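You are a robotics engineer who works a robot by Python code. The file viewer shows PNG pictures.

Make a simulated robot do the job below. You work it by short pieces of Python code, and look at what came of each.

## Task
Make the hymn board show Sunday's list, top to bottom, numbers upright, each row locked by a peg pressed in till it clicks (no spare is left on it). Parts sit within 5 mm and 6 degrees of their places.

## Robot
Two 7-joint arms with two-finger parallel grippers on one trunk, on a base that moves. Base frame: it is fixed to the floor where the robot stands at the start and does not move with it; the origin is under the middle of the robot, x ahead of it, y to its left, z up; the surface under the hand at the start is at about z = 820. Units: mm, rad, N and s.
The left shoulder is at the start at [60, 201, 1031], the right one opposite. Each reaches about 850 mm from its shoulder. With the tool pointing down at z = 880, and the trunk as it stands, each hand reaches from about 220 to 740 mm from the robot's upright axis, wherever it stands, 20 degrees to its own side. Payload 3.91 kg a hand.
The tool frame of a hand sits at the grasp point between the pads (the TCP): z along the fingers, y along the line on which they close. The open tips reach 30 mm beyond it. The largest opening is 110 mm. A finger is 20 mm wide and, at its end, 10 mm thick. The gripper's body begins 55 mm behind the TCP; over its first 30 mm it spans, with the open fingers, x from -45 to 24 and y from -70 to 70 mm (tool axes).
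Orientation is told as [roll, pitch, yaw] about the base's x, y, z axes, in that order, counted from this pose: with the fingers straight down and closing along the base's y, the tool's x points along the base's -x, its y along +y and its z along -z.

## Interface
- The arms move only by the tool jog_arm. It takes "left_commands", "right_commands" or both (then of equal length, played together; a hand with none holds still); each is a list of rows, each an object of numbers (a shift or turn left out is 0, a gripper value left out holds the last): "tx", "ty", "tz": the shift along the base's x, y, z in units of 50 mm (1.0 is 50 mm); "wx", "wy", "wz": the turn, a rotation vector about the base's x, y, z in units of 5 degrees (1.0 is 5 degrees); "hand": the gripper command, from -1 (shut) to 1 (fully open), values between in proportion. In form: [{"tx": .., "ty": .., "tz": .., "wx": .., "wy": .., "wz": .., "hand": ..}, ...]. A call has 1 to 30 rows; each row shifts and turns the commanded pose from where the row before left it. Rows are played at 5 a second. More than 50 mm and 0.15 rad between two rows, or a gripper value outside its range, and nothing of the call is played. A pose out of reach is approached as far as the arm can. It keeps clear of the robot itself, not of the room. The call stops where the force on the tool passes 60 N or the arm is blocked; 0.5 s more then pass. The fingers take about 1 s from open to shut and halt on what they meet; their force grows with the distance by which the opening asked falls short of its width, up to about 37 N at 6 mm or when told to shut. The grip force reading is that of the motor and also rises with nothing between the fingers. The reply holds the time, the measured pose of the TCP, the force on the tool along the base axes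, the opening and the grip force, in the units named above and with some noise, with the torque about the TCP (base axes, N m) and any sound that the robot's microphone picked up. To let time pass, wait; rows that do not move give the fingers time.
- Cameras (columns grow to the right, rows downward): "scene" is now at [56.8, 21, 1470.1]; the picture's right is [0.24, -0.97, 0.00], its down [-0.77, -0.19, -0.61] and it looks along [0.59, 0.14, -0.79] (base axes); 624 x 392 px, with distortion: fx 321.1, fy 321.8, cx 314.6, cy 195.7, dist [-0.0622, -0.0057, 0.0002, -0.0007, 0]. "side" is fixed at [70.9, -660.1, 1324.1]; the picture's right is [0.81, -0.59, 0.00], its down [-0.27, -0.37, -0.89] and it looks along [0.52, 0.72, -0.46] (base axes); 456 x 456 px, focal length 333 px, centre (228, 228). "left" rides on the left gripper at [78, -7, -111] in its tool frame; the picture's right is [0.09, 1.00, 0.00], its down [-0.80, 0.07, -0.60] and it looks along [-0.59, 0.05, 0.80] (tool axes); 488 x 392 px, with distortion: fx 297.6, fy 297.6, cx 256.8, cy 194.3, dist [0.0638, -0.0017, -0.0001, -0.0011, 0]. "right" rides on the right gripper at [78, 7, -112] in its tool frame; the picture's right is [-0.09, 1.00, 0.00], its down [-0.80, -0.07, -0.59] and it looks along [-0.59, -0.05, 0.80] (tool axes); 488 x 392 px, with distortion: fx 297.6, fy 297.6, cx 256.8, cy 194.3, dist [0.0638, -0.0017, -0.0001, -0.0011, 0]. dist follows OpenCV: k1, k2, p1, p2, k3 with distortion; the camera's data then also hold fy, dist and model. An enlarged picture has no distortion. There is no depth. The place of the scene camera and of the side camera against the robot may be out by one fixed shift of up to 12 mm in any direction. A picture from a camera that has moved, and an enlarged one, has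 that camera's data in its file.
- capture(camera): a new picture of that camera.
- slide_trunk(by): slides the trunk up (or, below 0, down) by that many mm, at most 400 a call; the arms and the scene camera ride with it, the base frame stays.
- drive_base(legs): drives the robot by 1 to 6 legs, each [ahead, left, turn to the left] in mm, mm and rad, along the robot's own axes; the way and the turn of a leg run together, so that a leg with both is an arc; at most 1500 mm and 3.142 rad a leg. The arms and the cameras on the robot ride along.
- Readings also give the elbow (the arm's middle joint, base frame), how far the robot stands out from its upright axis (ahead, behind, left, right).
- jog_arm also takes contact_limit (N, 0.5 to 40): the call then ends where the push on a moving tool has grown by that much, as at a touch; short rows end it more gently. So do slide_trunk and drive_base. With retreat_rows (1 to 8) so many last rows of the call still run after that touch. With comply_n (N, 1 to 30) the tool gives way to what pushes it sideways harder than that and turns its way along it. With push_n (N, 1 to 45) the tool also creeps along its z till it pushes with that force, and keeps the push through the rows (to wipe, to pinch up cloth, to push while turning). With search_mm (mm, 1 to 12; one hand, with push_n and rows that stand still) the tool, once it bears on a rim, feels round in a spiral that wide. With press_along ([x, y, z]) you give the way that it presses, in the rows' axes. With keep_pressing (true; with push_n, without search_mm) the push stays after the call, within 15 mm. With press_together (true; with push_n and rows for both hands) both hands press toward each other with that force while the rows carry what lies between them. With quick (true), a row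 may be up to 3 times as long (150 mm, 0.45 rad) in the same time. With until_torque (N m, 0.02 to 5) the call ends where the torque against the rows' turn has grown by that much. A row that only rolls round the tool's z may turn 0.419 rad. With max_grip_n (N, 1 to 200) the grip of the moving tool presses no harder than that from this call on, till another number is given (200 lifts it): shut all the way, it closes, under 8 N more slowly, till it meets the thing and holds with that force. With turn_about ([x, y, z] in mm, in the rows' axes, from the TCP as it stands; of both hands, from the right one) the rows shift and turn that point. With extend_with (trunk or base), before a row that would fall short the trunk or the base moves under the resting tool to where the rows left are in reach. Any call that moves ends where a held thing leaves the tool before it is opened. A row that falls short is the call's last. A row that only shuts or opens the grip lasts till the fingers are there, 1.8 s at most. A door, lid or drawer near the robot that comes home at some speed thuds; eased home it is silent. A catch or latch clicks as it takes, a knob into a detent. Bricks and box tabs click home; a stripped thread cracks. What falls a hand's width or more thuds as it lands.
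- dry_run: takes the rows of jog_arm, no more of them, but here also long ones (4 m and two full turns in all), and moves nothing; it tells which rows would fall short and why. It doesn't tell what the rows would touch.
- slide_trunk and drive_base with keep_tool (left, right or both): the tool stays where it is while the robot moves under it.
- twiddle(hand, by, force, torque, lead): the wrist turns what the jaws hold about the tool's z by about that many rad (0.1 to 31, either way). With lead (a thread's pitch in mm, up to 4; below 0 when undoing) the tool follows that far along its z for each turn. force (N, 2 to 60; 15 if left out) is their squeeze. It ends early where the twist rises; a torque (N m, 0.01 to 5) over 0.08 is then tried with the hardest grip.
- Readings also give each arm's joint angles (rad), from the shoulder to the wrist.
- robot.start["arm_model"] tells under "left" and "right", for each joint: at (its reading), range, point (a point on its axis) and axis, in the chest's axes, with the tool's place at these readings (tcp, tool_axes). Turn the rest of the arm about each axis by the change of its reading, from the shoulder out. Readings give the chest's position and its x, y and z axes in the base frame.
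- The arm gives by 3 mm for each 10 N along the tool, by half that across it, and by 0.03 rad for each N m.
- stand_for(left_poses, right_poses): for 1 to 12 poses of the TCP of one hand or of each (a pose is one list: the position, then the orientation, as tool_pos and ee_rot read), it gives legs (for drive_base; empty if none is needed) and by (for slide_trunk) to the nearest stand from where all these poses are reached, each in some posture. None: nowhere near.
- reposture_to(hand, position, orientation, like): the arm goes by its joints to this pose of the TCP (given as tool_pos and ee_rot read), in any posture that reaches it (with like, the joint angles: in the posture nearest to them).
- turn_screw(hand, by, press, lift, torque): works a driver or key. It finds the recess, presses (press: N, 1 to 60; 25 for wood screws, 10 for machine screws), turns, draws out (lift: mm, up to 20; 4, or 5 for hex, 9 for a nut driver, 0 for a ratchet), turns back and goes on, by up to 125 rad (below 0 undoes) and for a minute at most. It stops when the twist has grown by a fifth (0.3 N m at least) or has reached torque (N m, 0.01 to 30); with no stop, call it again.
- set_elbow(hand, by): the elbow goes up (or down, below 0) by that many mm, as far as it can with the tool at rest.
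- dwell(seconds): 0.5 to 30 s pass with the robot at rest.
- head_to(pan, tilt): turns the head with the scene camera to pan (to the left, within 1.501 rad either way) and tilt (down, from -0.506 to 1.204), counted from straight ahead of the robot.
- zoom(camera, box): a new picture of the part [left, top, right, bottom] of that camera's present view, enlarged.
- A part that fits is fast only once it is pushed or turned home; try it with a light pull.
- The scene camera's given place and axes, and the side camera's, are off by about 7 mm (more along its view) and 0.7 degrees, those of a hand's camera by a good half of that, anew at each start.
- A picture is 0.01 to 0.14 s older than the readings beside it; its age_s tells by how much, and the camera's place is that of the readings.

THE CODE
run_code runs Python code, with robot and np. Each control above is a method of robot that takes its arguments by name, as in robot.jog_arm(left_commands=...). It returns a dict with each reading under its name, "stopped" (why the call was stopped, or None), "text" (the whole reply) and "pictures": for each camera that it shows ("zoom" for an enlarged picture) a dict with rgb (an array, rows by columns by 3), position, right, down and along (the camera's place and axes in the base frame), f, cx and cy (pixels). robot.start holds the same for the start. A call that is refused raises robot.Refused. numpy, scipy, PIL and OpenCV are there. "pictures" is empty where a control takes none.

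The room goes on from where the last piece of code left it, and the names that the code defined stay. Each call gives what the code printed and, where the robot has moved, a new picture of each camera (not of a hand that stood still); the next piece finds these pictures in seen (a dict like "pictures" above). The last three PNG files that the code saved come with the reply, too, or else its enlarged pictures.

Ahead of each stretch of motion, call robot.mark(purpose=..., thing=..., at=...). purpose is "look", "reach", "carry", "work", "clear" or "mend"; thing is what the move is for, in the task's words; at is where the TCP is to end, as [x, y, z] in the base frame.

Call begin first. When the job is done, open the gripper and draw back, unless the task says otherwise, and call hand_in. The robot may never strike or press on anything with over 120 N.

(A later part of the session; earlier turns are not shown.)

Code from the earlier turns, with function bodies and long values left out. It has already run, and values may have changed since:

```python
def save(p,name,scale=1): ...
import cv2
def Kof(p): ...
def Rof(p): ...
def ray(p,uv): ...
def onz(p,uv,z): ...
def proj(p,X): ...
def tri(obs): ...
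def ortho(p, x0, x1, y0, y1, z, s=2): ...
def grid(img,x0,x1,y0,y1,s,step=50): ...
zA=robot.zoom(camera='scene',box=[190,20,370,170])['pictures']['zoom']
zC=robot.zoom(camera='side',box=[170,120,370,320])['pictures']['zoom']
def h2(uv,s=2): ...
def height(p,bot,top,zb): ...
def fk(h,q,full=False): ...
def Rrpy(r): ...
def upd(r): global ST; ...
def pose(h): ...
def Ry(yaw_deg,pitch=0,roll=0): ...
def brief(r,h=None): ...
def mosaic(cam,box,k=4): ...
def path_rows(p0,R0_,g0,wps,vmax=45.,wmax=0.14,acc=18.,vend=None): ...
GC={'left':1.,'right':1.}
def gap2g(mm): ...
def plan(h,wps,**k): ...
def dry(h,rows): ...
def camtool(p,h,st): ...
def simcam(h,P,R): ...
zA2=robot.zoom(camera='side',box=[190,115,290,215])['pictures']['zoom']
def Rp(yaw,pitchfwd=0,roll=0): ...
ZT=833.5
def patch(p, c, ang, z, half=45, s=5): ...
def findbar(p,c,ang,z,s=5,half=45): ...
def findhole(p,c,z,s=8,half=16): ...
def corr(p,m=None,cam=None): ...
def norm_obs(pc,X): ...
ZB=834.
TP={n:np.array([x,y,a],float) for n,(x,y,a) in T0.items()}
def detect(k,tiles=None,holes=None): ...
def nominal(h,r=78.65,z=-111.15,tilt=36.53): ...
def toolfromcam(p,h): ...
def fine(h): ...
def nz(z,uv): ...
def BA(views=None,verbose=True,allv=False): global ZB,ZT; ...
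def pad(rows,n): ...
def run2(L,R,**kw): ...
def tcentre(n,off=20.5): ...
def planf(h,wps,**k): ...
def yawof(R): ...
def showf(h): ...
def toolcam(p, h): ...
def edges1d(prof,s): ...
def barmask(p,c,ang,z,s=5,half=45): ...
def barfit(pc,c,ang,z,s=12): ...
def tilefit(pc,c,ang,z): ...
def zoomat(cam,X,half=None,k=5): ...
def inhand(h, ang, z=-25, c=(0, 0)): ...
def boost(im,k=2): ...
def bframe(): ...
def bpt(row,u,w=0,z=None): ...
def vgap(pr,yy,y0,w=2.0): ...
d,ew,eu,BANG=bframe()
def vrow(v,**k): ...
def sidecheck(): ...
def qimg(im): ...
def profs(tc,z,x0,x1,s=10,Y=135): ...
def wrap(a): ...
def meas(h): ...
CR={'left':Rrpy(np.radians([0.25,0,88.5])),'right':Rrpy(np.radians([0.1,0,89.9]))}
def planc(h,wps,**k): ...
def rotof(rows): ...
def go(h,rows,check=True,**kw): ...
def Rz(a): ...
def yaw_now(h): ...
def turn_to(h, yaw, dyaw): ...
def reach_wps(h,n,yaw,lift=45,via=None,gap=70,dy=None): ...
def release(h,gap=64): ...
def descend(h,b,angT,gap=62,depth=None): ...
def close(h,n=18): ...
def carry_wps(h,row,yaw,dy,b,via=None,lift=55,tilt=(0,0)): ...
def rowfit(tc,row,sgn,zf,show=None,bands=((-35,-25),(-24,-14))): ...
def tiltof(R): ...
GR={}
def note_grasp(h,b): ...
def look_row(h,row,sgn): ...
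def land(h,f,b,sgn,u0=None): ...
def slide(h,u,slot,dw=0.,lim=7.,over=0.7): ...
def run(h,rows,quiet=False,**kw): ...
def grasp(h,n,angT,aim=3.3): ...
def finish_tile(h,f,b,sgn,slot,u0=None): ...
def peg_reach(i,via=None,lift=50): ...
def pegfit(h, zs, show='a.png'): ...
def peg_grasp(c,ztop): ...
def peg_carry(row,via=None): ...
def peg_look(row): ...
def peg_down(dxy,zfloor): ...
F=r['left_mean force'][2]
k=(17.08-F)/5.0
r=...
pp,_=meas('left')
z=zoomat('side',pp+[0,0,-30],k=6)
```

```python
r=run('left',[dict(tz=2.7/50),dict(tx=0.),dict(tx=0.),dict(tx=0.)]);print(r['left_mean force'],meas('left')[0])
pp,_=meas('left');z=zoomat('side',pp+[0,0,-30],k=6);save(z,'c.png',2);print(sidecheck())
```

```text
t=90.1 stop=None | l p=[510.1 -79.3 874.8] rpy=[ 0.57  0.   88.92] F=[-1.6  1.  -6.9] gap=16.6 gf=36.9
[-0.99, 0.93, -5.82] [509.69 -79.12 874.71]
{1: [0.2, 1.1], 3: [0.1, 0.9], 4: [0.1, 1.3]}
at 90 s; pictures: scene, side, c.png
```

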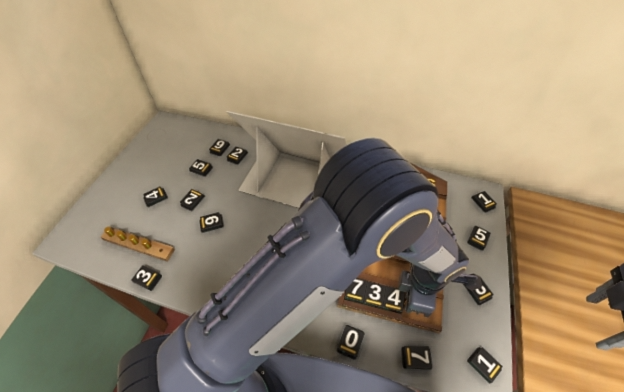

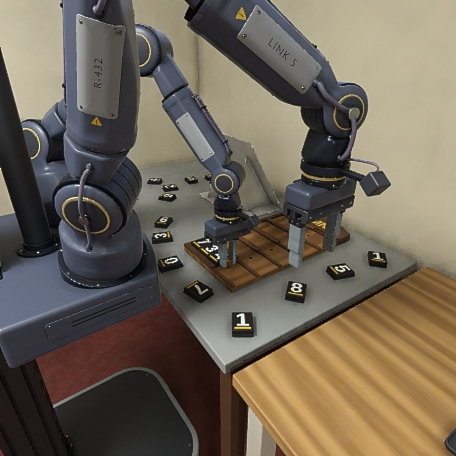

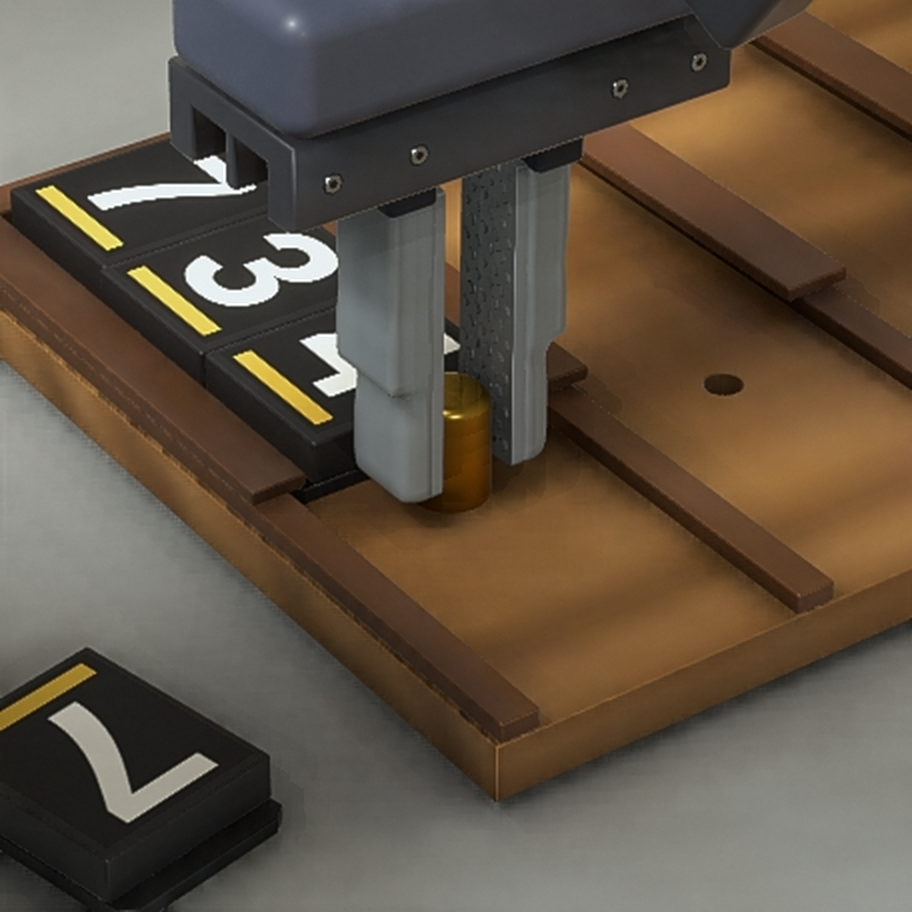

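```python
robot.mark(purpose='clear',thing='peg of row 5',at=(pose('left')[0]+[0,0,50]).tolist())
release('left',34)
CR['left']=Rrpy(np.radians([0.1,0,88.85]))
n='6b';yaw=wrap(TP[n][2]+90)
robot.mark(purpose='reach',thing='number tile 6 for the third row',at=[*tcentre(n),ZT+25])
r=go('left',planc('left',reach_wps('left',n,yaw,lift=55))+[dict(tx=0.)]);showf('left')
b=grasp('left',n,-90)
robot.mark(purpose='carry',thing='number tile 6 into the third row',at=bpt(3,126,0,ZB+39).tolist())
yaw=BANG+90
rows=planc('left',carry_wps('left',3,yaw,yaw-yaw_now('left'),b))+[dict(tx=0.)];print(len(rows))
r=go('left',rows);showf('left');b=inhand('left',-90);f=look_row('left',3,1)
```

```text
t=94.9 stop=None | l p=[502.3 278.6 876.2] rpy=[  0.06   0.06 130.52] F=[-0.1 -0.3 -0.7] gap=70.4 gf=0.1
   fine [502.71 278.88 875.92] [  0.03   0.1  130.56] q [-0.279, 0.768, -0.483, 2.19, -0.08, 0.216, 2.283] chest z 1135.2
   in hand: centre [-1.41  1.91] ang -89.91 depth -12.14
   implied ZT 833.9
t=96.4 stop=None | l p=[501.2 278.2 860.3] rpy=[  0.11  -0.11 130.41] F=[-0.3  0.5  0.6] gap=65.3 gf=0.0
   in hand: centre [-1.41 -0.42] ang -89.97 depth 4.55
t=97.4 stop=None | l p=[501.3 278.5 860.4] rpy=[  0.23  -0.11 130.41] F=[ 0.5 -0.2  0.1] gap=53.1 gf=15.7
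   in hand: centre [-1.81 -0.03] ang -89.99 depth 4.05
18
t=101.2 stop=None | l p=[ 659.5 -123.2  885.8] rpy=[ 0.29  0.06 88.35] F=[-0.2  0.5 -0.2] gap=53.1 gf=16.2
   fine [ 660.12 -123.99  885.68] [ 0.25  0.   88.5 ] q [-0.724, 1.461, -0.188, 0.853, -0.093, 1.056, 2.285] chest z 1134.9
   in hand: centre [-1.85 -0.04] ang -90.00 depth 4.07
   edges [(-43, -43.7), (-119, -119.7), (-43, -43.7)]
   row {'y': -0.65, 'zf': -49.62, 'res': 0.0} world says y 0.9 zf -49.6 x 40.0 holes [([40.0, -76.6], 9.0)] own None tile tilt [-0.18  0.01] yaw [ 0.27  0.03 88.43]
at 101 s; pictures: scene, left, side, a.png
```

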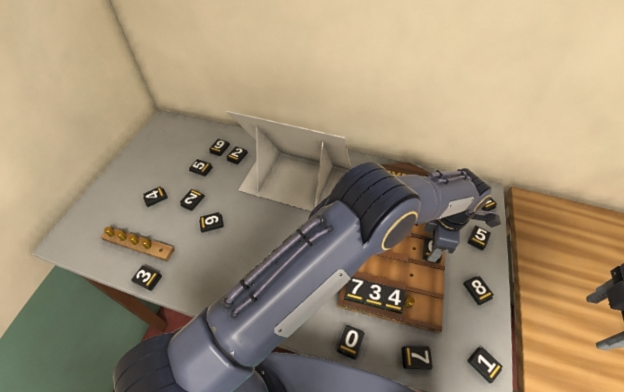

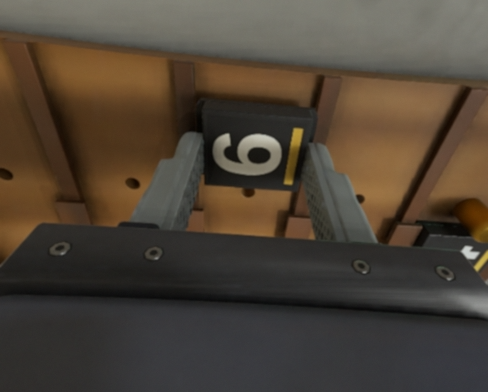

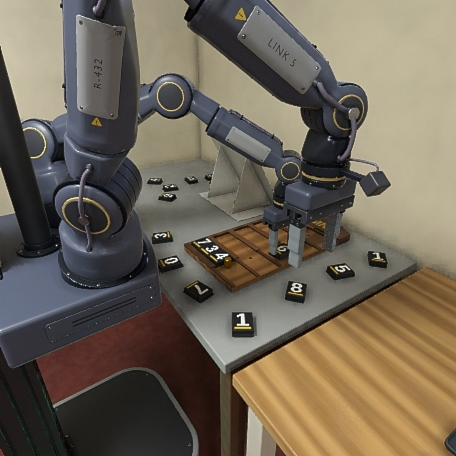

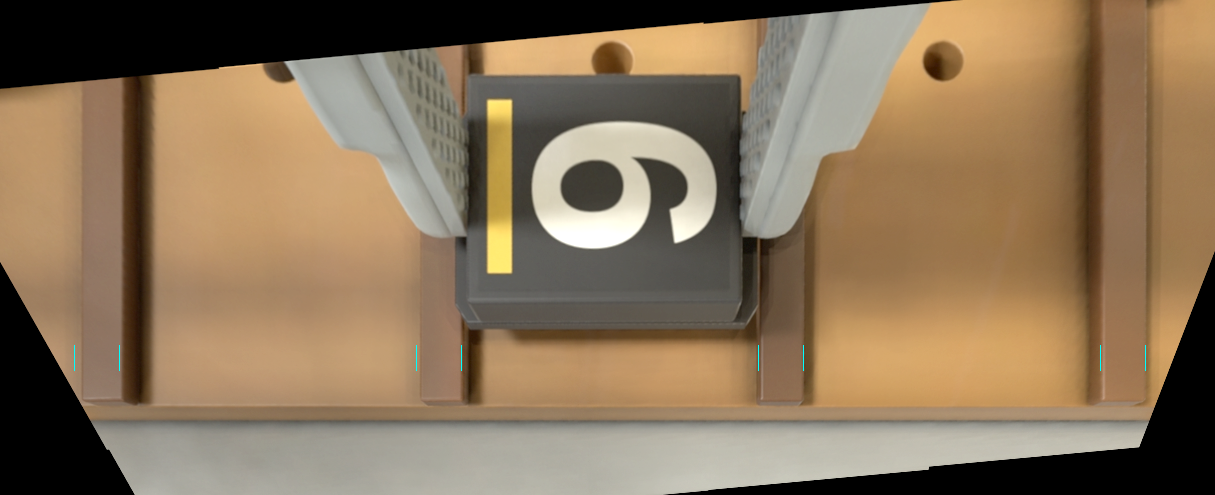

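```python
def rowfit(tc,row,sgn,zf,show=None,bands=((-33,-25),(-24,-14))):
    z=zf+5;cy,cz=tc['position'][1:];E=[]
    for (x0,x1) in bands:
        yy,pr,va=profs(tc,z,x0,x1);q=(pr[:,1]-pr[:,2])/np.maximum(pr[:,0],5);lr=np.log(np.maximum(pr[:,0],3))
        for w in(-119,-43,43,119):
            up=-sgn*np.sign(w)>0;nr=1 if abs(w)<50 else 2
            idx=row-nr if up else row+nr-1
            if idx<=0 or idx>5: continue
            o=-int(np.sign(w));cand=np.nonzero(np.abs(yy-w)<4.5)[0]
            if not va[cand[0]-12:cand[-1]+12].all(): continue
            sc=[]
            for i in cand:
                a=i+o*np.arange(1,8);b=i-o*np.arange(1,8);dq=q[a].mean()-q[b].mean()
                sc.append(-dq*6 if idx==5 else dq*8+0.25*abs(lr[a].mean()-lr[b].mean()))
            sc=np.array(sc);j=np.argmax(sc)
            if sc[j]>0.3: E.append((w-np.sign(w)*(0.35 if idx==5 else 0.2),yy[cand[j]],(x0+x1)/2,sc[j]))
    E=np.array(E);print('   edges',[(round(e[0]),round(e[1],1)) for e in E.tolist()])
    A=np.c_[E[:,0],np.ones(len(E))];wt=np.where(abs(E[:,0])<50,1,.35)
    (k,c),*_=np.linalg.lstsq(A*wt[:,None],E[:,1]*wt,rcond=None)
    cen=cy+(c-cy)/k;zr=cz-(cz-z)/k;res=E[:,1]-A@[k,c]
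    if show:
        im,back=patch(tc,(-5,0),0,zr,(135,55),4.5);im=boost(im,1.6)
        for w in(-119,-109,-43,-33,33,43,109,119):
            x=int(round((135-(w+cen))*4.5-.5));cv2.line(im,(x,345),(x,370),(0,255,255),1)
        save(im,show)
    return dict(y=round(float(cen),2),zf=round(float(zr-5),2),res=round(float(np.abs(res).max()),2))
f2=rowfit(GR['tc'],3,1,-49.6);print(f2)
if abs(f2['y']+1.05)<0.5 and abs(f2['zf']+49.8)<1.5:
    f2['x']=40.0
    finish_tile('left',f2,b,1,1)
```

```text
edges [(-43, -43.7), (43, 41.3), (-119, -119.7), (-43, -43.7), (119, 116.5)]
{'y': -1.15, 'zf': -50.69, 'res': 0.49}
t=103.7 stop=stopped in row 9 (left hand): the force on the tool changed by as much as was asked; the commanded pose now lies on the row's line, as far along as the tool got | l p=[661.1 -96.2 876.2] rpy=[ 0.29 -0.06 88.35] F=[ 0.   0.1 -0.3] gap=53.1 gf=16.0
   landed: dz -9.1 of -10.8, u -14.6, lateral 0.3 of 1.1
t=110.1 stop=None | l p=[664.5  42.4 876.3] rpy=[ 0.29 -0.06 88.35] F=[ 0.4  0.9 -1.1] gap=53.1 gf=16.2
   slid to u 124.9 (home 126.0), lateral 0.7 dz 0.4 tilt [-0.16  0.01]
at 110 s; pictures: scene, left, side, a.png
```

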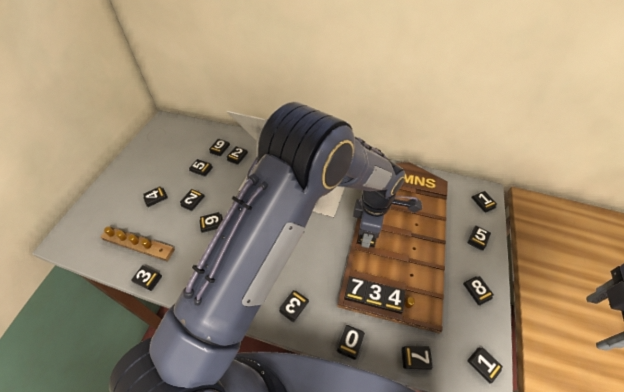

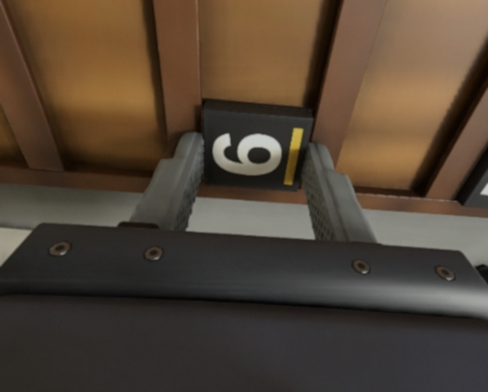

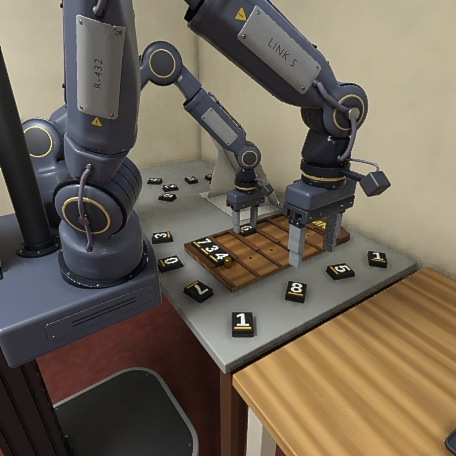

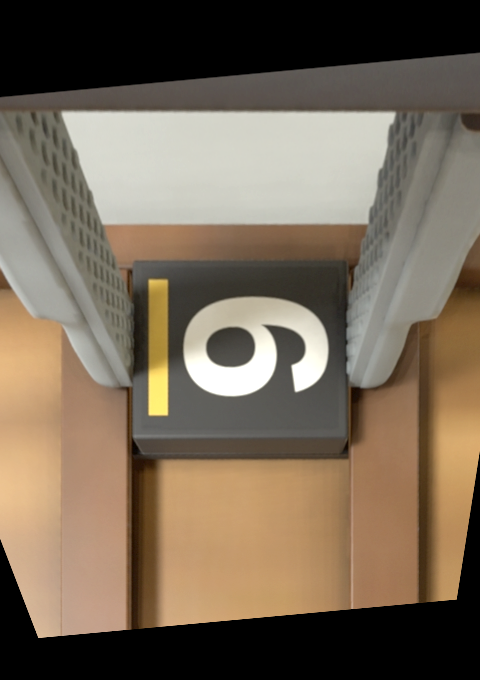

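```python
def chain(h,poses,p=None,y=None):
    p=pose(h)[0] if p is None else p;y=yaw_now(h) if y is None else y;rows=[]
    for P,Y in poses:
        P=np.array(P,float);n=1 if abs(Y-y)<=170 else 2
        for i in range(n): rows.append(dict(tx=float(P[0]-p[0])/50/n,ty=float(P[1]-p[1])/50/n,tz=float(P[2]-p[2])/50/n,wz=float(Y-y)/5/n))
        p,y=P,Y
    return robot.dry_run(**{h+'_commands':rows})['text']
def G_(n,yaw): c=tcentre(n);return [([*c,915],yaw),([*c,859],yaw),([*c,915],yaw)]
def P_(row,slot,yaw): return [(bpt(row,-60,0,923),yaw),(bpt(row,-60,0,890),yaw),(bpt(row,-16,0,875),yaw),(bpt(row,126-44*(slot-1),0,875),yaw),(bpt(row,126-44*(slot-1),0,920),yaw)]
print('1b',chain('right',G_('1b',143)+P_(1,1,88.6)))
print('3b 68',chain('right',[([560,-100,950],80)]+G_('3b',68)+P_(2,1,-91.4)))
print('3b -112',chain('right',[([560,-100,950],0)]+G_('3b',-112)+P_(2,1,88.6)))
print('3b 248',chain('right',[([560,-100,950],150)]+G_('3b',248)+P_(2,1,88.6)))
print('7b -169',chain('right',[([600,-100,950],-90)]+G_('7b',-169)+P_(2,2,-91.4)))
print('7b 11',chain('right',[([600,-100,950],60)]+G_('7b',11)+P_(2,2,88.6)))
print('0 81',chain('right',[([600,-100,950],85)]+G_('0',80.6)+P_(3,2,88.6)))
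print('0 -99',chain('right',[([600,-100,950],-90)]+G_('0',-99.4)+P_(3,2,-91.4)))
print('0 171',chain('right',[([600,-100,950],120)]+G_('0',170.6)+P_(3,2,178.6)))
```

```text
1b every row is in reach
3b 68 right hand would fall short: row 5, 6, 7, 8, 9 (row 5: the arm would meet the other arm; short by 312.0 mm and 2.007 rad; the last pose is in reach with the trunk moved by -250.0 mm; with extend_with the robot looks for a place from which the rows are in reach)
3b -112 right hand would fall short: row 2, 3, 4, 5, 6, 7, 8, 9, 10 (row 2: the arm would meet the other arm; short by 21.0 mm and 0.14 rad; the last pose is in reach with the trunk moved by -250.0 mm; with extend_with the robot looks for a place from which the rows are in reach)
3b 248 right hand would fall short: row 5, 6, 7, 8, 9 (row 5: the arm would meet the other arm; short by 311.0 mm and 1.99 rad; the last pose is in reach with the trunk moved by -250.0 mm; with extend_with the robot looks for a place from which the rows are in reach)
7b -169 right hand would fall short: row 10 (row 10: the arm would meet the other arm; short by 16.0 mm and 0.0 rad; the last pose is in reach with the trunk moved by -150.0 mm; with extend_with the robot looks for a place from which the rows are in reach)
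7b 11 right hand would fall short: row 3, 9 (row 3: the arm would meet the robot's body; short by 5.0 mm and 0.0 rad; the last pose is in reach with the trunk moved by -150.0 mm; with extend_with the robot looks for a place from which the rows are in reach)
0 81 right hand would fall short: row 8, 9 (row 8: the arm would meet the other arm; short by 79.0 mm and 0.0 rad; the last pose is in reach with the trunk moved by -200.0 mm; with extend_with the robot looks for a place from which the rows are in reach)
0 -99 right hand would fall short: row 9, 10 (row 9: the arm would meet the other arm; short by 85.0 mm and 0.0 rad; the last pose is in reach with the trunk moved by -200.0 mm; with extend_with the robot looks for a place from which the rows are in reach)
0 171 right hand would fall short: row 8, 9 (row 8: the arm would meet the other arm; short by 83.0 mm and 0.0 rad; the last pose is in reach with the trunk moved by -300.0 mm; with extend_with the robot looks for a place from which the rows are in reach)
at 110 s; pictures: scene, side
```

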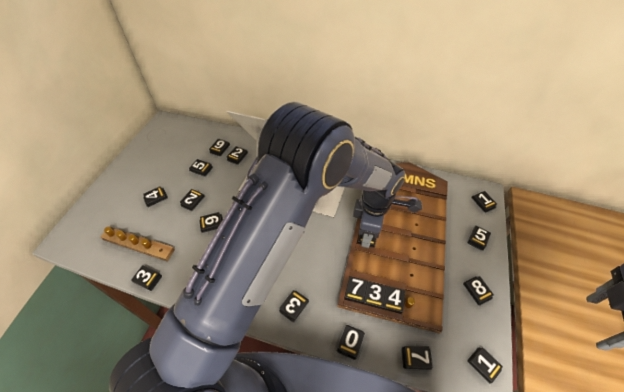

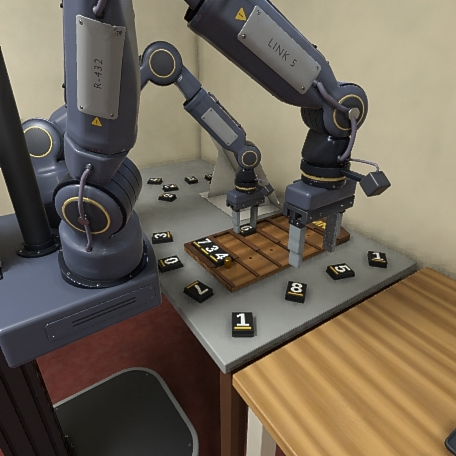

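```python
robot.mark(purpose='clear',thing='number tile 6 in the third row',at=[560,420,1000])
release('left')
p0,_=meas('left')
L=planc('left',[dict(p=p0+[0,0,50],r=30,g=GC['left']),dict(p=[585,190,965],R=Ry(20),r=80),dict(p=[560,420,1000],R=Ry(-102),g=gap2g(70))])
n='1b';yaw=wrap(TP[n][2]+90)
Rr=planc('right',reach_wps('right',n,yaw,lift=0))
print(len(L),len(Rr),dry('left',L),dry('right',Rr))
robot.mark(purpose='reach',thing='number tile 1 for the top row',at=[*tcentre(n),ZT+25])
r=run2(L,Rr);CR['left']=rotof(L)@CR['left'];CR['right']=rotof(Rr)@CR['right'];showf('right')
b=inhand('right',-90,z=-40);print('implied ZT',meas('right')[0][2]+b['z'])
```

```text
28 11 every row is in reach every row is in reach
t=117.4 stop=None | l p=[557.4 421.4 998.9] rpy=[  -0.11   -0.17 -101.87] F=[-0.4 -0.5 -0.2] gap=68.8 gf=0.1 | r p=[ 415.2 -254.7  873.1] rpy=[  0.     0.   143.24] F=[ 0.2 -0.5  0. ] gap=70.0 gf=0.0
   >> ["left joints allow a turn about the tool's z of: [1.571, -6.109]", "right joints allow a turn about the tool's z of: [6.283, -1.396]"]
   fine [ 413.79 -254.36  873.2 ] [  0.11   0.02 143.19] q [0.382, 0.553, -0.175, 2.379, -1.398, 0.213, -1.651] chest z 1134.9
   in hand: centre [-0.01  1.04] ang -90.01 depth -9.25
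implied ZT 833.9056430755835
at 117 s; pictures: scene, right, left, side, 464_zoom.png
```

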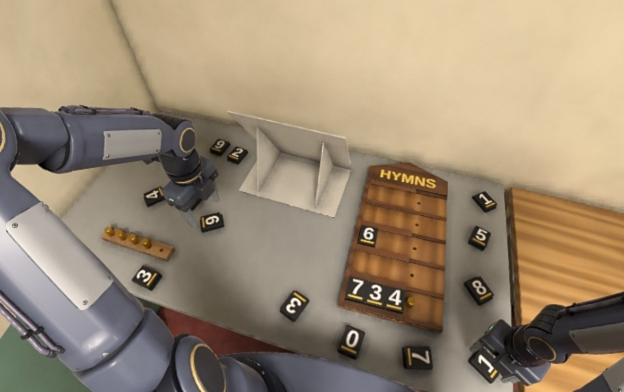

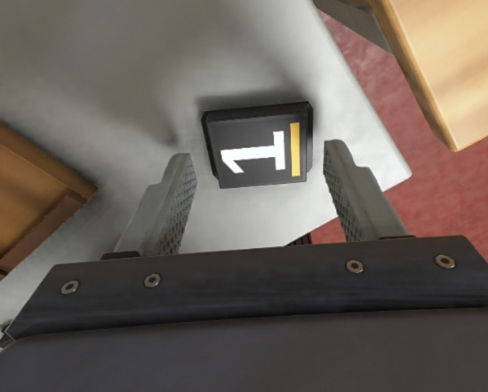

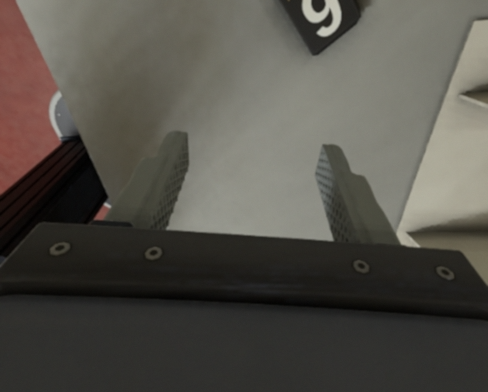

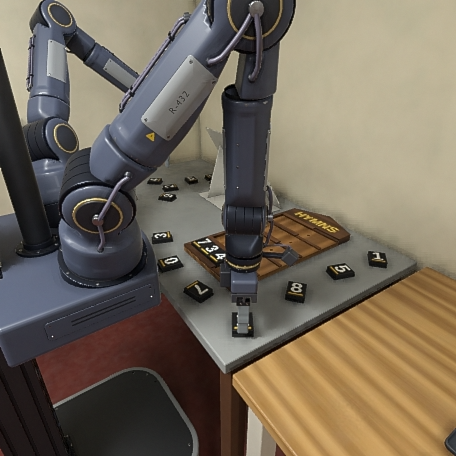

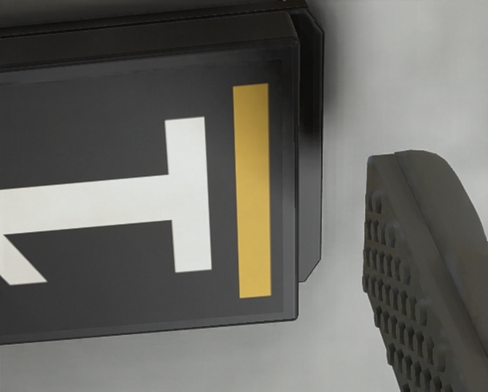

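```python
b=grasp('right',n,-90)
robot.mark(purpose='carry',thing='number tile 1 into the top row',at=bpt(1,126,0,ZB+39).tolist())
yaw=BANG+90
rows=planc('right',carry_wps('right',1,yaw,yaw-yaw_now('right'),b))+[dict(tx=0.)];print(len(rows))
r=go('right',rows);showf('right');b=inhand('right',-90);f=look_row('right',1,1)
```

```text
in hand: centre [-0.01  1.04] ang -90.01 depth -9.25
   implied ZT 833.9
t=118.3 stop=None | r p=[ 413.8 -256.9  861.8] rpy=[  0.11  -0.17 143.18] F=[-0.4  0.1  0.7] gap=62.0 gf=0.2
   in hand: centre [-0.4  -0.81] ang -90.09 depth 1.12
t=118.8 stop=None | r p=[ 414.4 -257.4  859.7] rpy=[  0.11  -0.17 143.18] F=[0.3 0.5 1. ] gap=62.0 gf=0.1
   in hand: centre [ 0.6  -1.29] ang -90.04 depth 3.69
t=120.2 stop=None | r p=[ 414.1 -257.2  859.4] rpy=[  0.    -0.06 143.18] F=[-1.2  0.7  0.8] gap=53.1 gf=17.6
   in hand: centre [ 0.38 -0.14] ang -90.15 depth 4.94
17
t=124.5 stop=None | r p=[ 812.7 -122.8  884.9] rpy=[-0.23 -0.06 88.92] F=[0.1 0.5 0. ] gap=53.1 gf=17.4
   fine [ 812.66 -123.29  885.19] [-0.16 -0.01 88.84] q [0.028, 1.299, 0.106, 0.742, -0.497, 1.147, -1.339] chest z 1135.5
   in hand: centre [ 0.17 -0.14] ang -90.15 depth 4.92
   edges [(43, 44.5), (43, 44.5)]
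   row {'y': 0.27, 'zf': -43.02, 'res': 0.05} world says y 1.8 zf -48.9 x 35.7 holes [] own None tile tilt [ 0.02 -0.17] yaw [-0.2  -0.03 88.88]
at 124 s; pictures: scene, right, side, a.png
```

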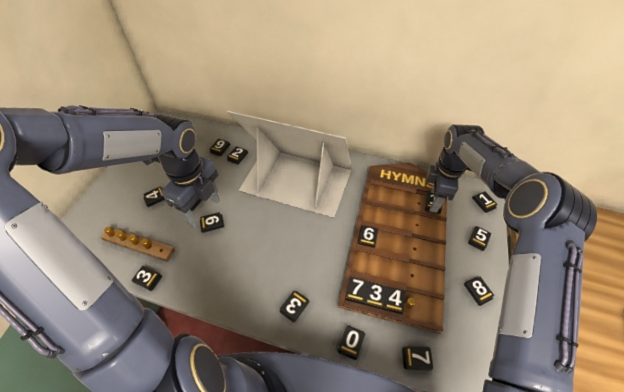

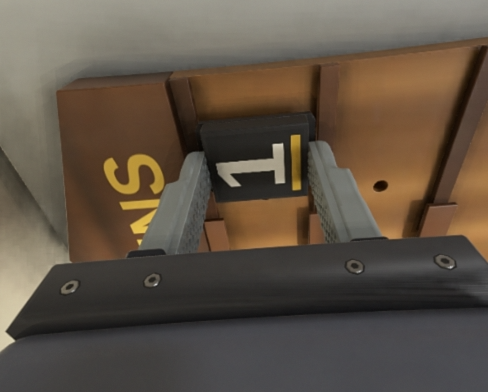

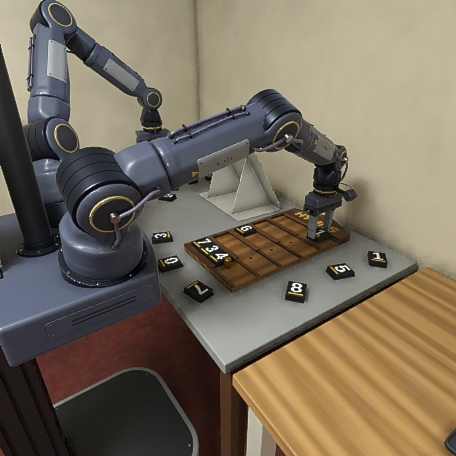

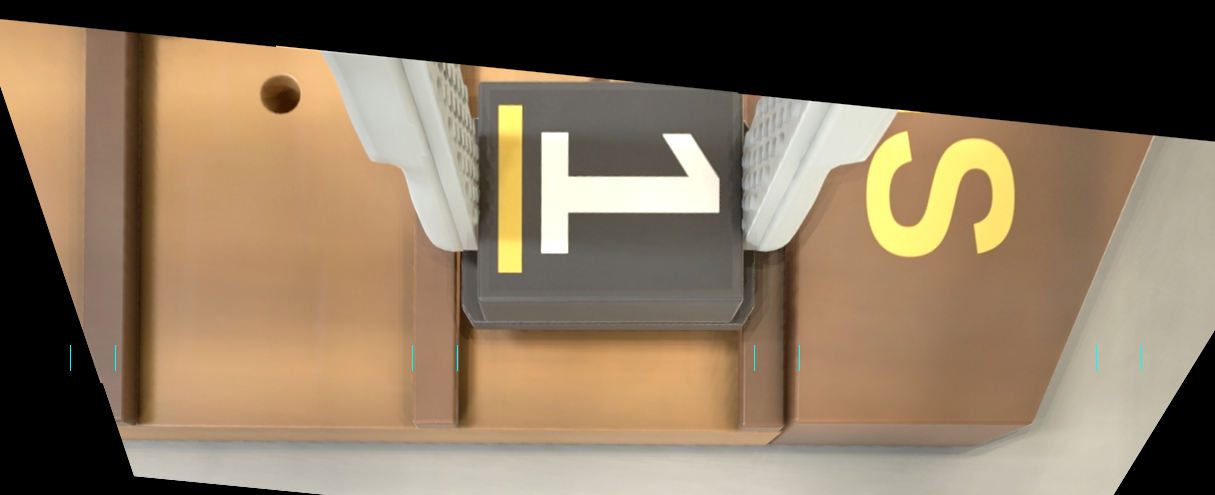

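```python
def tiletilt(h,b,show=None):
    m=robot.zoom(camera=h,box=[185,95,335,215])['pictures']['zoom'];tc=toolcam(m,h);s=10
    im,back=patch(tc,b['centre'],0,b['z'],(34,34),s);g=cv2.GaussianBlur(im.astype(np.float32).mean(-1),(0,0),1)
    out=[]
    for x0,w in((22.2,1.6),):
        P=[]
        for y in np.arange(-20,21,2.5):
            col=g[:,int((34-y-1)*s):int((34-y+1)*s)].mean(1);i0=int((34-x0-w)*s);i1=int((34-x0+w)*s);d=np.abs(np.gradient(col))[i0:i1];j=np.argmax(d)
            jj=np.arange(max(0,j-2),min(len(d),j+3));P.append((y,34-(i0+.5+(jj*d[jj]).sum()/d[jj].sum())/s))
        P=np.array(P);k,c=np.polyfit(P[:,0],P[:,1],1);out.append((round(float(np.degrees(k)),2),round(float(c),2),round(float(np.std(P[:,1]-k*P[:,0]-c)),2)))
    rot=-(wrap(b['ang']+90) if b['ang']<0 else wrap(b['ang']-90))
    sl=np.radians(out[0][0]-rot)/((22+79)/138.)
    print('   far edge',out,'expected slope %.2f'%rot,'-> rise toward +y_T %.2f deg'%np.degrees(sl))
    if show: save(boost(im),show)
    return np.degrees(sl)
tiletilt('right',b,'a.png')
for k in('l5','l4'):
    pass
```

```text
far edge [(0.1, 21.88, 0.17)] expected slope 0.15 -> rise toward +y_T -0.07 deg
at 124 s; pictures: a.png
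```

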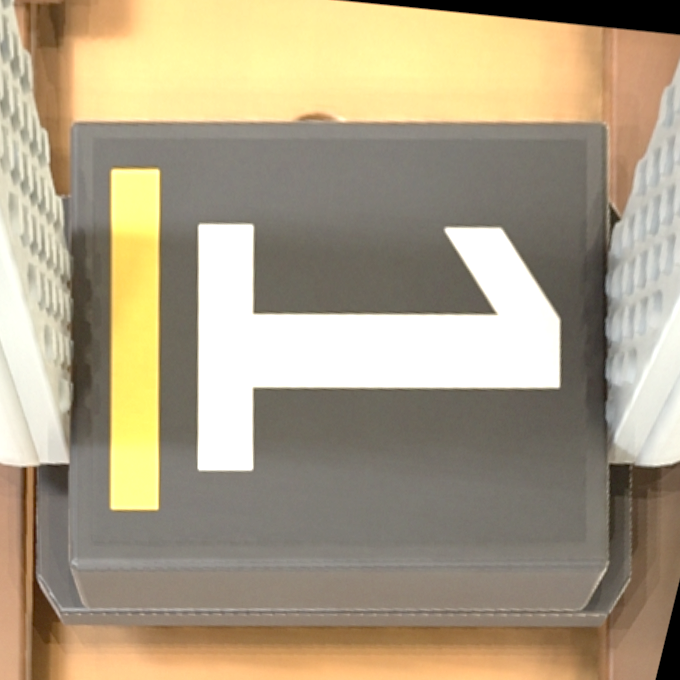

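```python
zA['cam']='scene';zC['cam']='side';zA2['cam']='side'
CARD={}
CARD['tr']=tri([(corr(zA),(458,103)),(corr(zA2),(276,127))]);CARD['tl']=tri([(corr(zA),(167,50)),(corr(zA2),(72,57))]);CARD['br']=tri([(corr(zA),(478,239)),(corr(zA2),(416,428))])
print(CARD)
pp,_=meas('right');z=zoomat('scene',pp+[-40,0,170],k=4);c_=corr(z);im=z['rgb'].copy()
for dy in(-80,-60,-40,0,40,60,80):
    u=proj(c_,pp+[0,dy,205]);cv2.drawMarker(im,(int(u[0]),int(u[1])),(0,255,255),cv2.MARKER_CROSS,6,1)
save(im,'a.png',1.6)
z=zoomat('side',pp+[-40,0,150],k=3);c_=corr(z);im=z['rgb'].copy()
for dx in(-80,-60,-40,0,40,60,80):
    u=proj(c_,pp+[dx,0,205]);cv2.drawMarker(im,(int(u[0]),int(u[1])),(0,255,255),cv2.MARKER_CROSS,6,1)
save(im,'b.png',2)
```

```text
{'tr': (array([ 756.84,  137.87, 1085.07]), [0.1576289832703583, 0.15762898327048525]), 'tl': (array([ 783.57,  435.03, 1084.08]), [0.07356847520731317, 0.07356847520710513]), 'br': (array([906.71, 126.11, 823.48]), [0.18042040387285233, 0.18042040387266733])}
at 124 s; pictures: a.png, b.png
```

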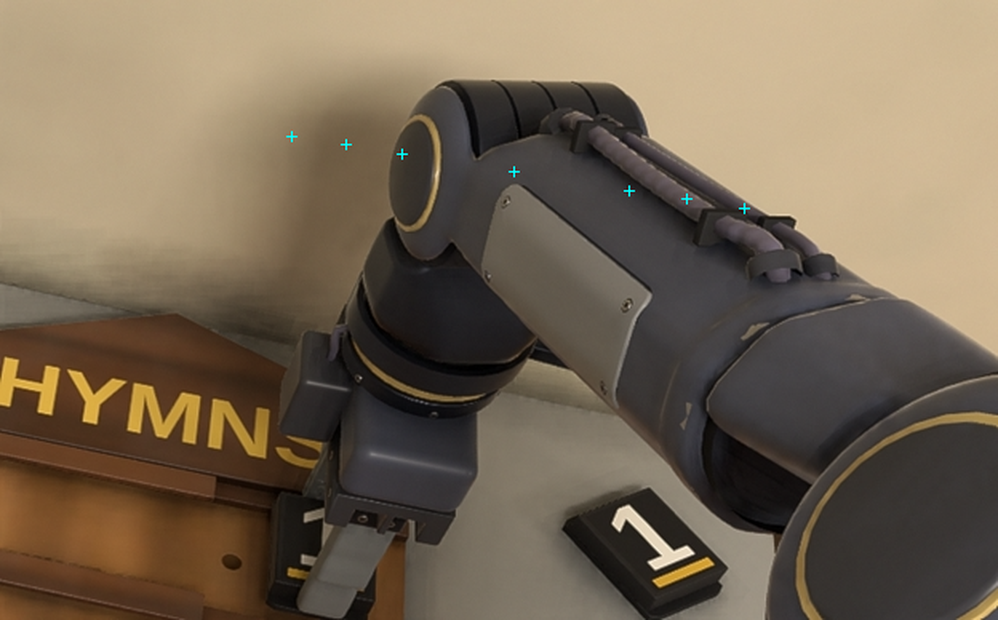

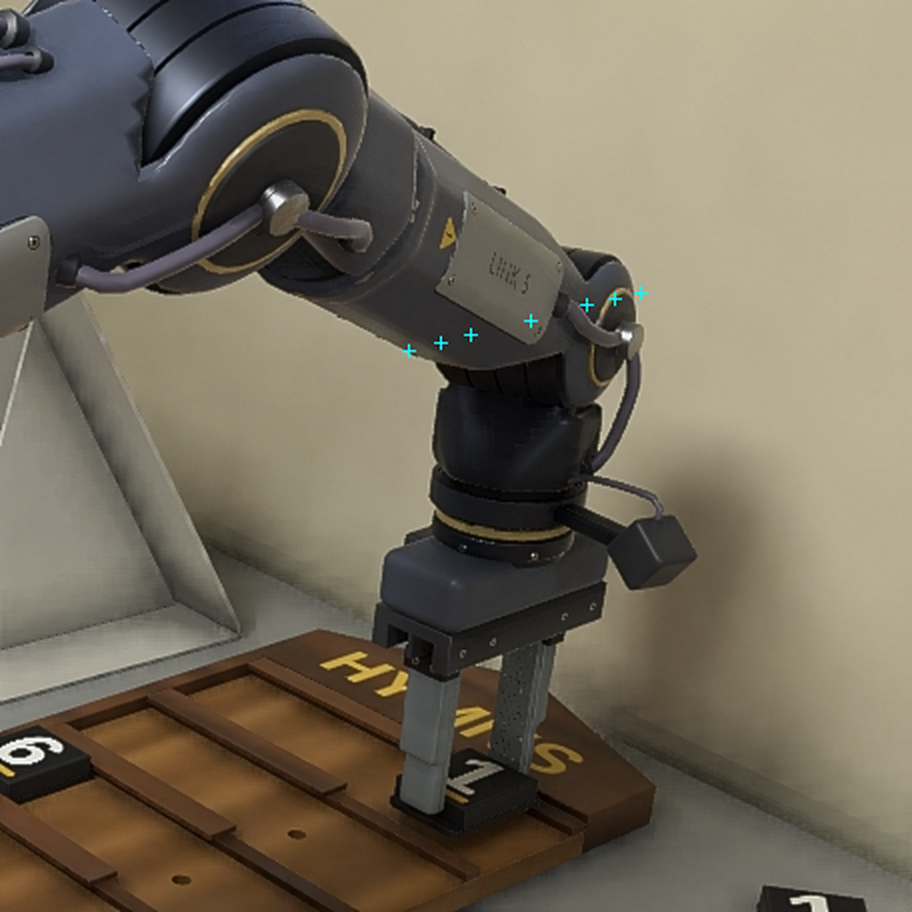

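```python
f=dict(y=1.7,zf=-48.8,x=36.7)
finish_tile('right',f,b,1,1)
print('3b 68',chain('right',[([812,39,930],88)]+[([600,80,930],75)]+G_('3b',68)+P_(2,1,-91.4)))
print('3b -112',chain('right',[([812,39,930],88)]+[([600,80,930],0)]+G_('3b',-112)+P_(2,1,88.6)))
print('3b 248',chain('right',[([812,39,930],88)]+[([600,80,930],150)]+G_('3b',248)+P_(2,1,88.6)))
```

```text
t=125.9 stop=stopped in row 4 (right hand): the force on the tool changed by as much as was asked; the commanded pose now lies on the row's line, as far along as the tool got | r p=[ 810.8 -113.3  879.5] rpy=[-0.23 -0.06 88.92] F=[-0.2  0.9 -0.4] gap=53.1 gf=16.9
   landed: dz -5.0 of -9.7, u -26.2, lateral -2.4 of -1.8
Traceback (most recent call last):
  File "code60", line 3, in <module>
    finish_tile('right',f,b,1,1)
    ~~~~~~~~~~~^^^^^^^^^^^^^^^^^
  File "code43", line 4, in finish_tile
    if abs(e)>2.4: raise RuntimeError('landed at a wrong height')
                   ^^^^^^^^^^^^^^^^^^^^^^^^^^^^^^^^^^^^^^^^^^^^^^
RuntimeError: landed at a wrong height
at 126 s; pictures: scene, right, side
```

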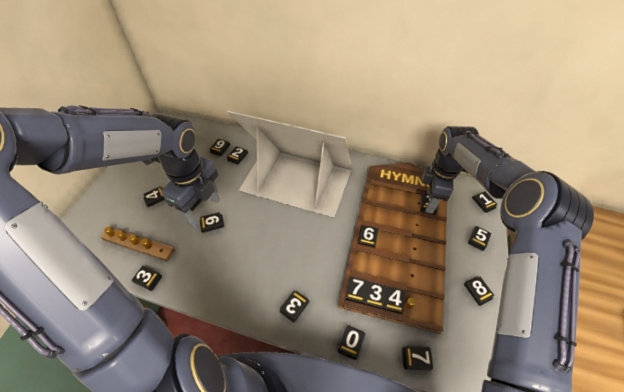

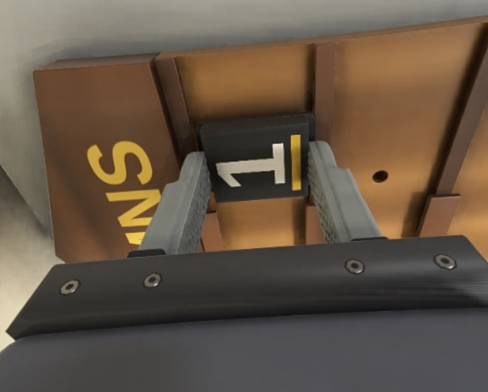

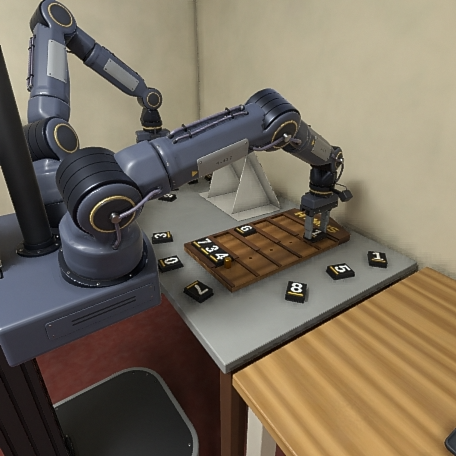

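```python
def lookrails(h,zr,name='a.png'):
    m=mosaic(h,[150,30,488,215],4);tc=toolcam(m,h)
    im,back=patch(tc,(-15,30),0,zr,(95,40),7.5);im=boost(im,1.7)
    for w in range(-60,125,5):
        x=int(round((125-w)*7.5-.5));cv2.line(im,(x,585 if w%10 else 575),(x,599),(0,255,255),1)
        if w%10==0: cv2.putText(im,str(w),(x-10,570),0,0.4,(0,255,255),1)
    save(im,name);return tc
tc=lookrails('right',-39.0);print(findhole(tc,(27,76),-44));inhand('right',-90)
```

```text
{'c': array([ 25.97,  74.09, -44.  ]), 'd': 9.27978229522705}
   in hand: centre [ 0.18 -0.14] ang -90.15 depth 4.91
at 126 s; pictures: a.png
```

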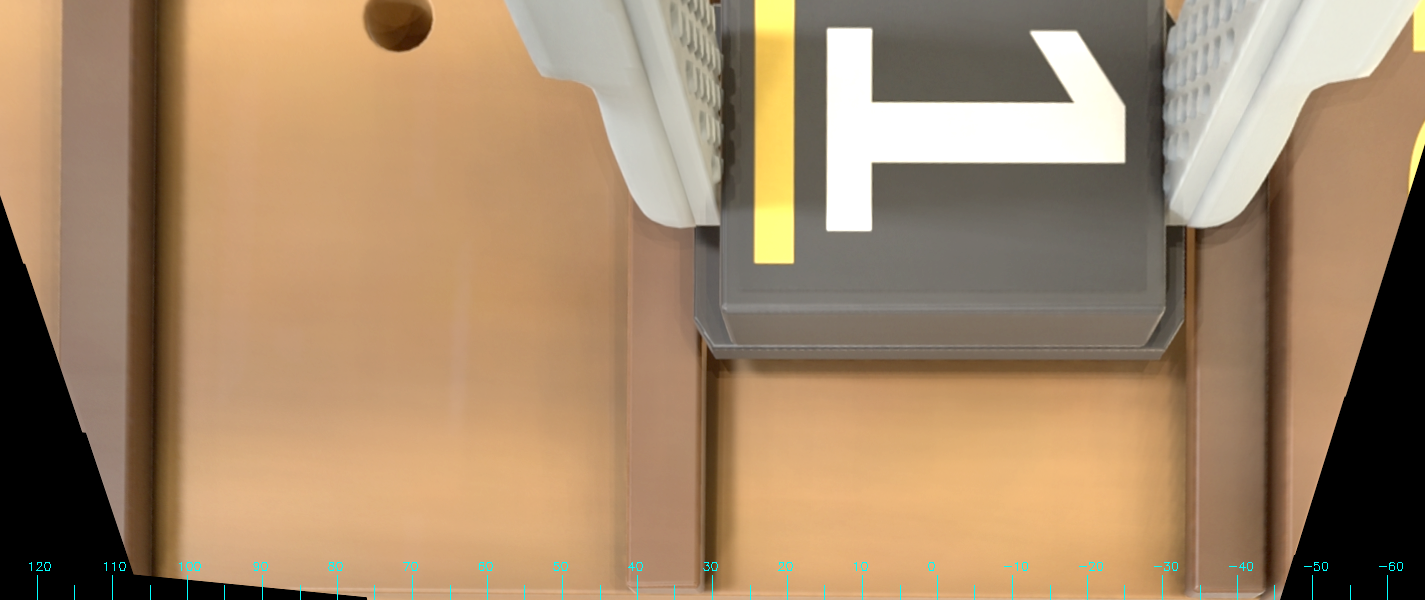

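```python
robot.mark(purpose='mend',thing='number tile 1 into the top row',at=bpt(1,126,0,ZB+39).tolist())
d,ew,eu,BANG=bframe()
rows=[vrow(np.r_[eu*1+ew*0.7,0]),vrow(np.r_[eu*1.3+ew*0.4,-0.4]),vrow(np.r_[eu*1.6,-1.0]),vrow(np.r_[eu*1.8,-1.3]),vrow(np.r_[eu*1.5,-1.0])]+[vrow(np.r_[eu*0.9,-0.7])]*4
p0,_=meas('right');r=go('right',rows,check=False,contact_limit=2.5);p1,_=meas('right');print(p1-p0)
tc=lookrails('right',-34.3);hh=findhole(tc,(18,76),-39.3);print(hh)
```

```text
t=127.0 stop=stopped in row 3 (right hand): the force on the tool changed by as much as was asked; the commanded pose now lies on the row's line, as far along as the tool got | r p=[ 810.4 -112.2  880.8] rpy=[ 0.06  0.   88.92] F=[-0.1 -0.5  0.1] gap=53.1 gf=17.3
[0.08 0.87 0.59]
{'c': array([ 21.73,  72.42, -39.3 ]), 'd': 8.97615098953247}
at 127 s; pictures: scene, side, a.png
```

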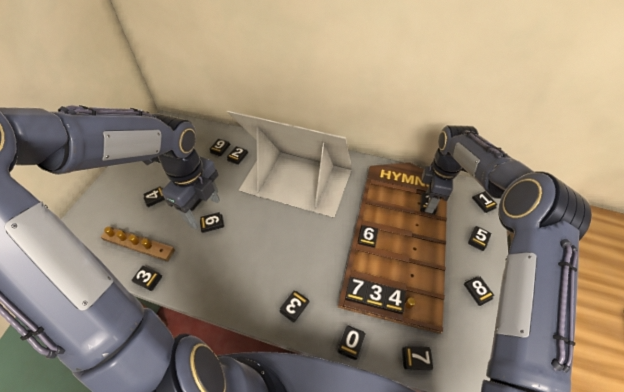

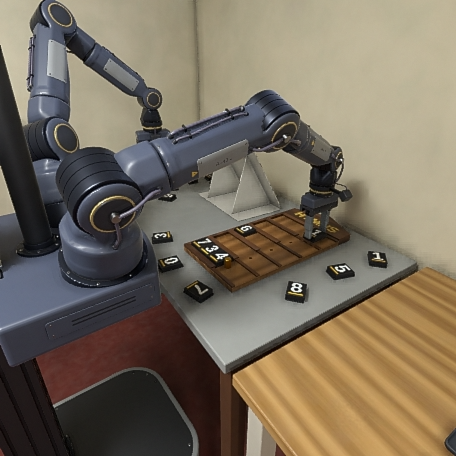

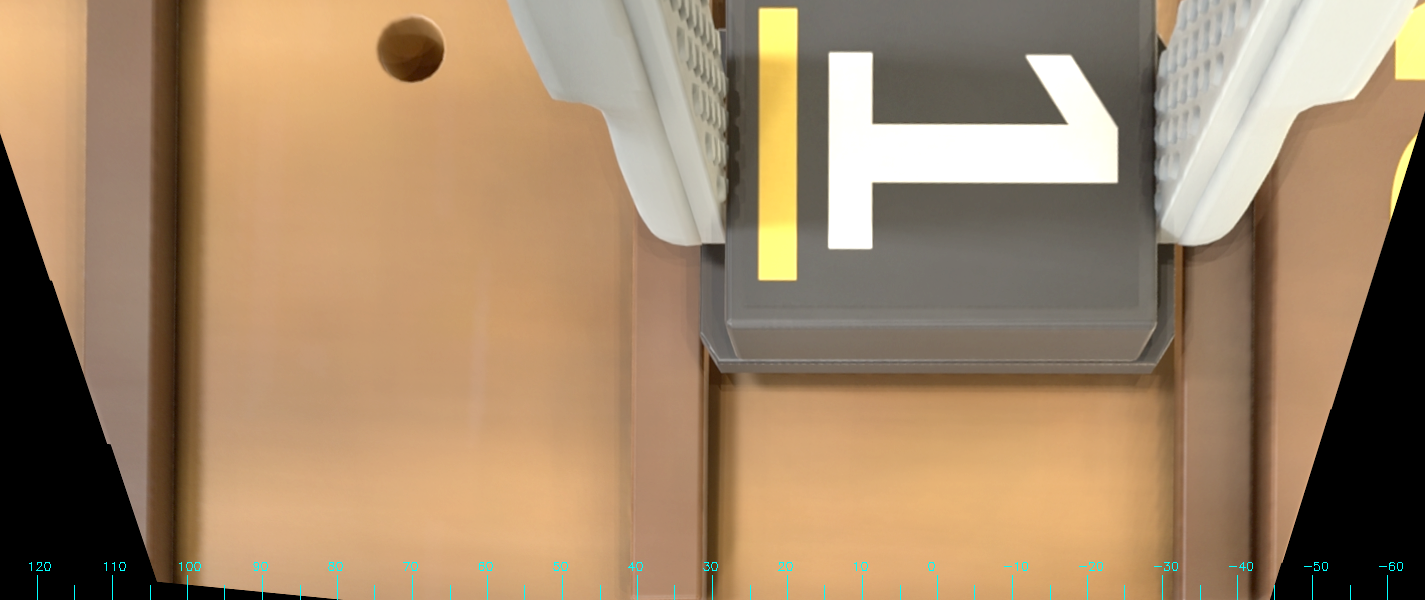

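```python
r=go('right',[vrow(np.r_[eu*1+ew*1.2,0.2]),dict(tx=0.)],check=False)
tc=lookrails('right',-40);hh=findhole(tc,(24,76),-45);print(hh)
```

```text
t=127.5 stop=None | r p=[ 812.4 -111.2  880.3] rpy=[ 0.11 -0.06 88.46] F=[ 0.  -0.6 -0.6] gap=53.1 gf=17.0
{'c': array([ 25.63,  75.38, -45.  ]), 'd': 9.311283111572266}
at 128 s; pictures: scene, side, a.png
```

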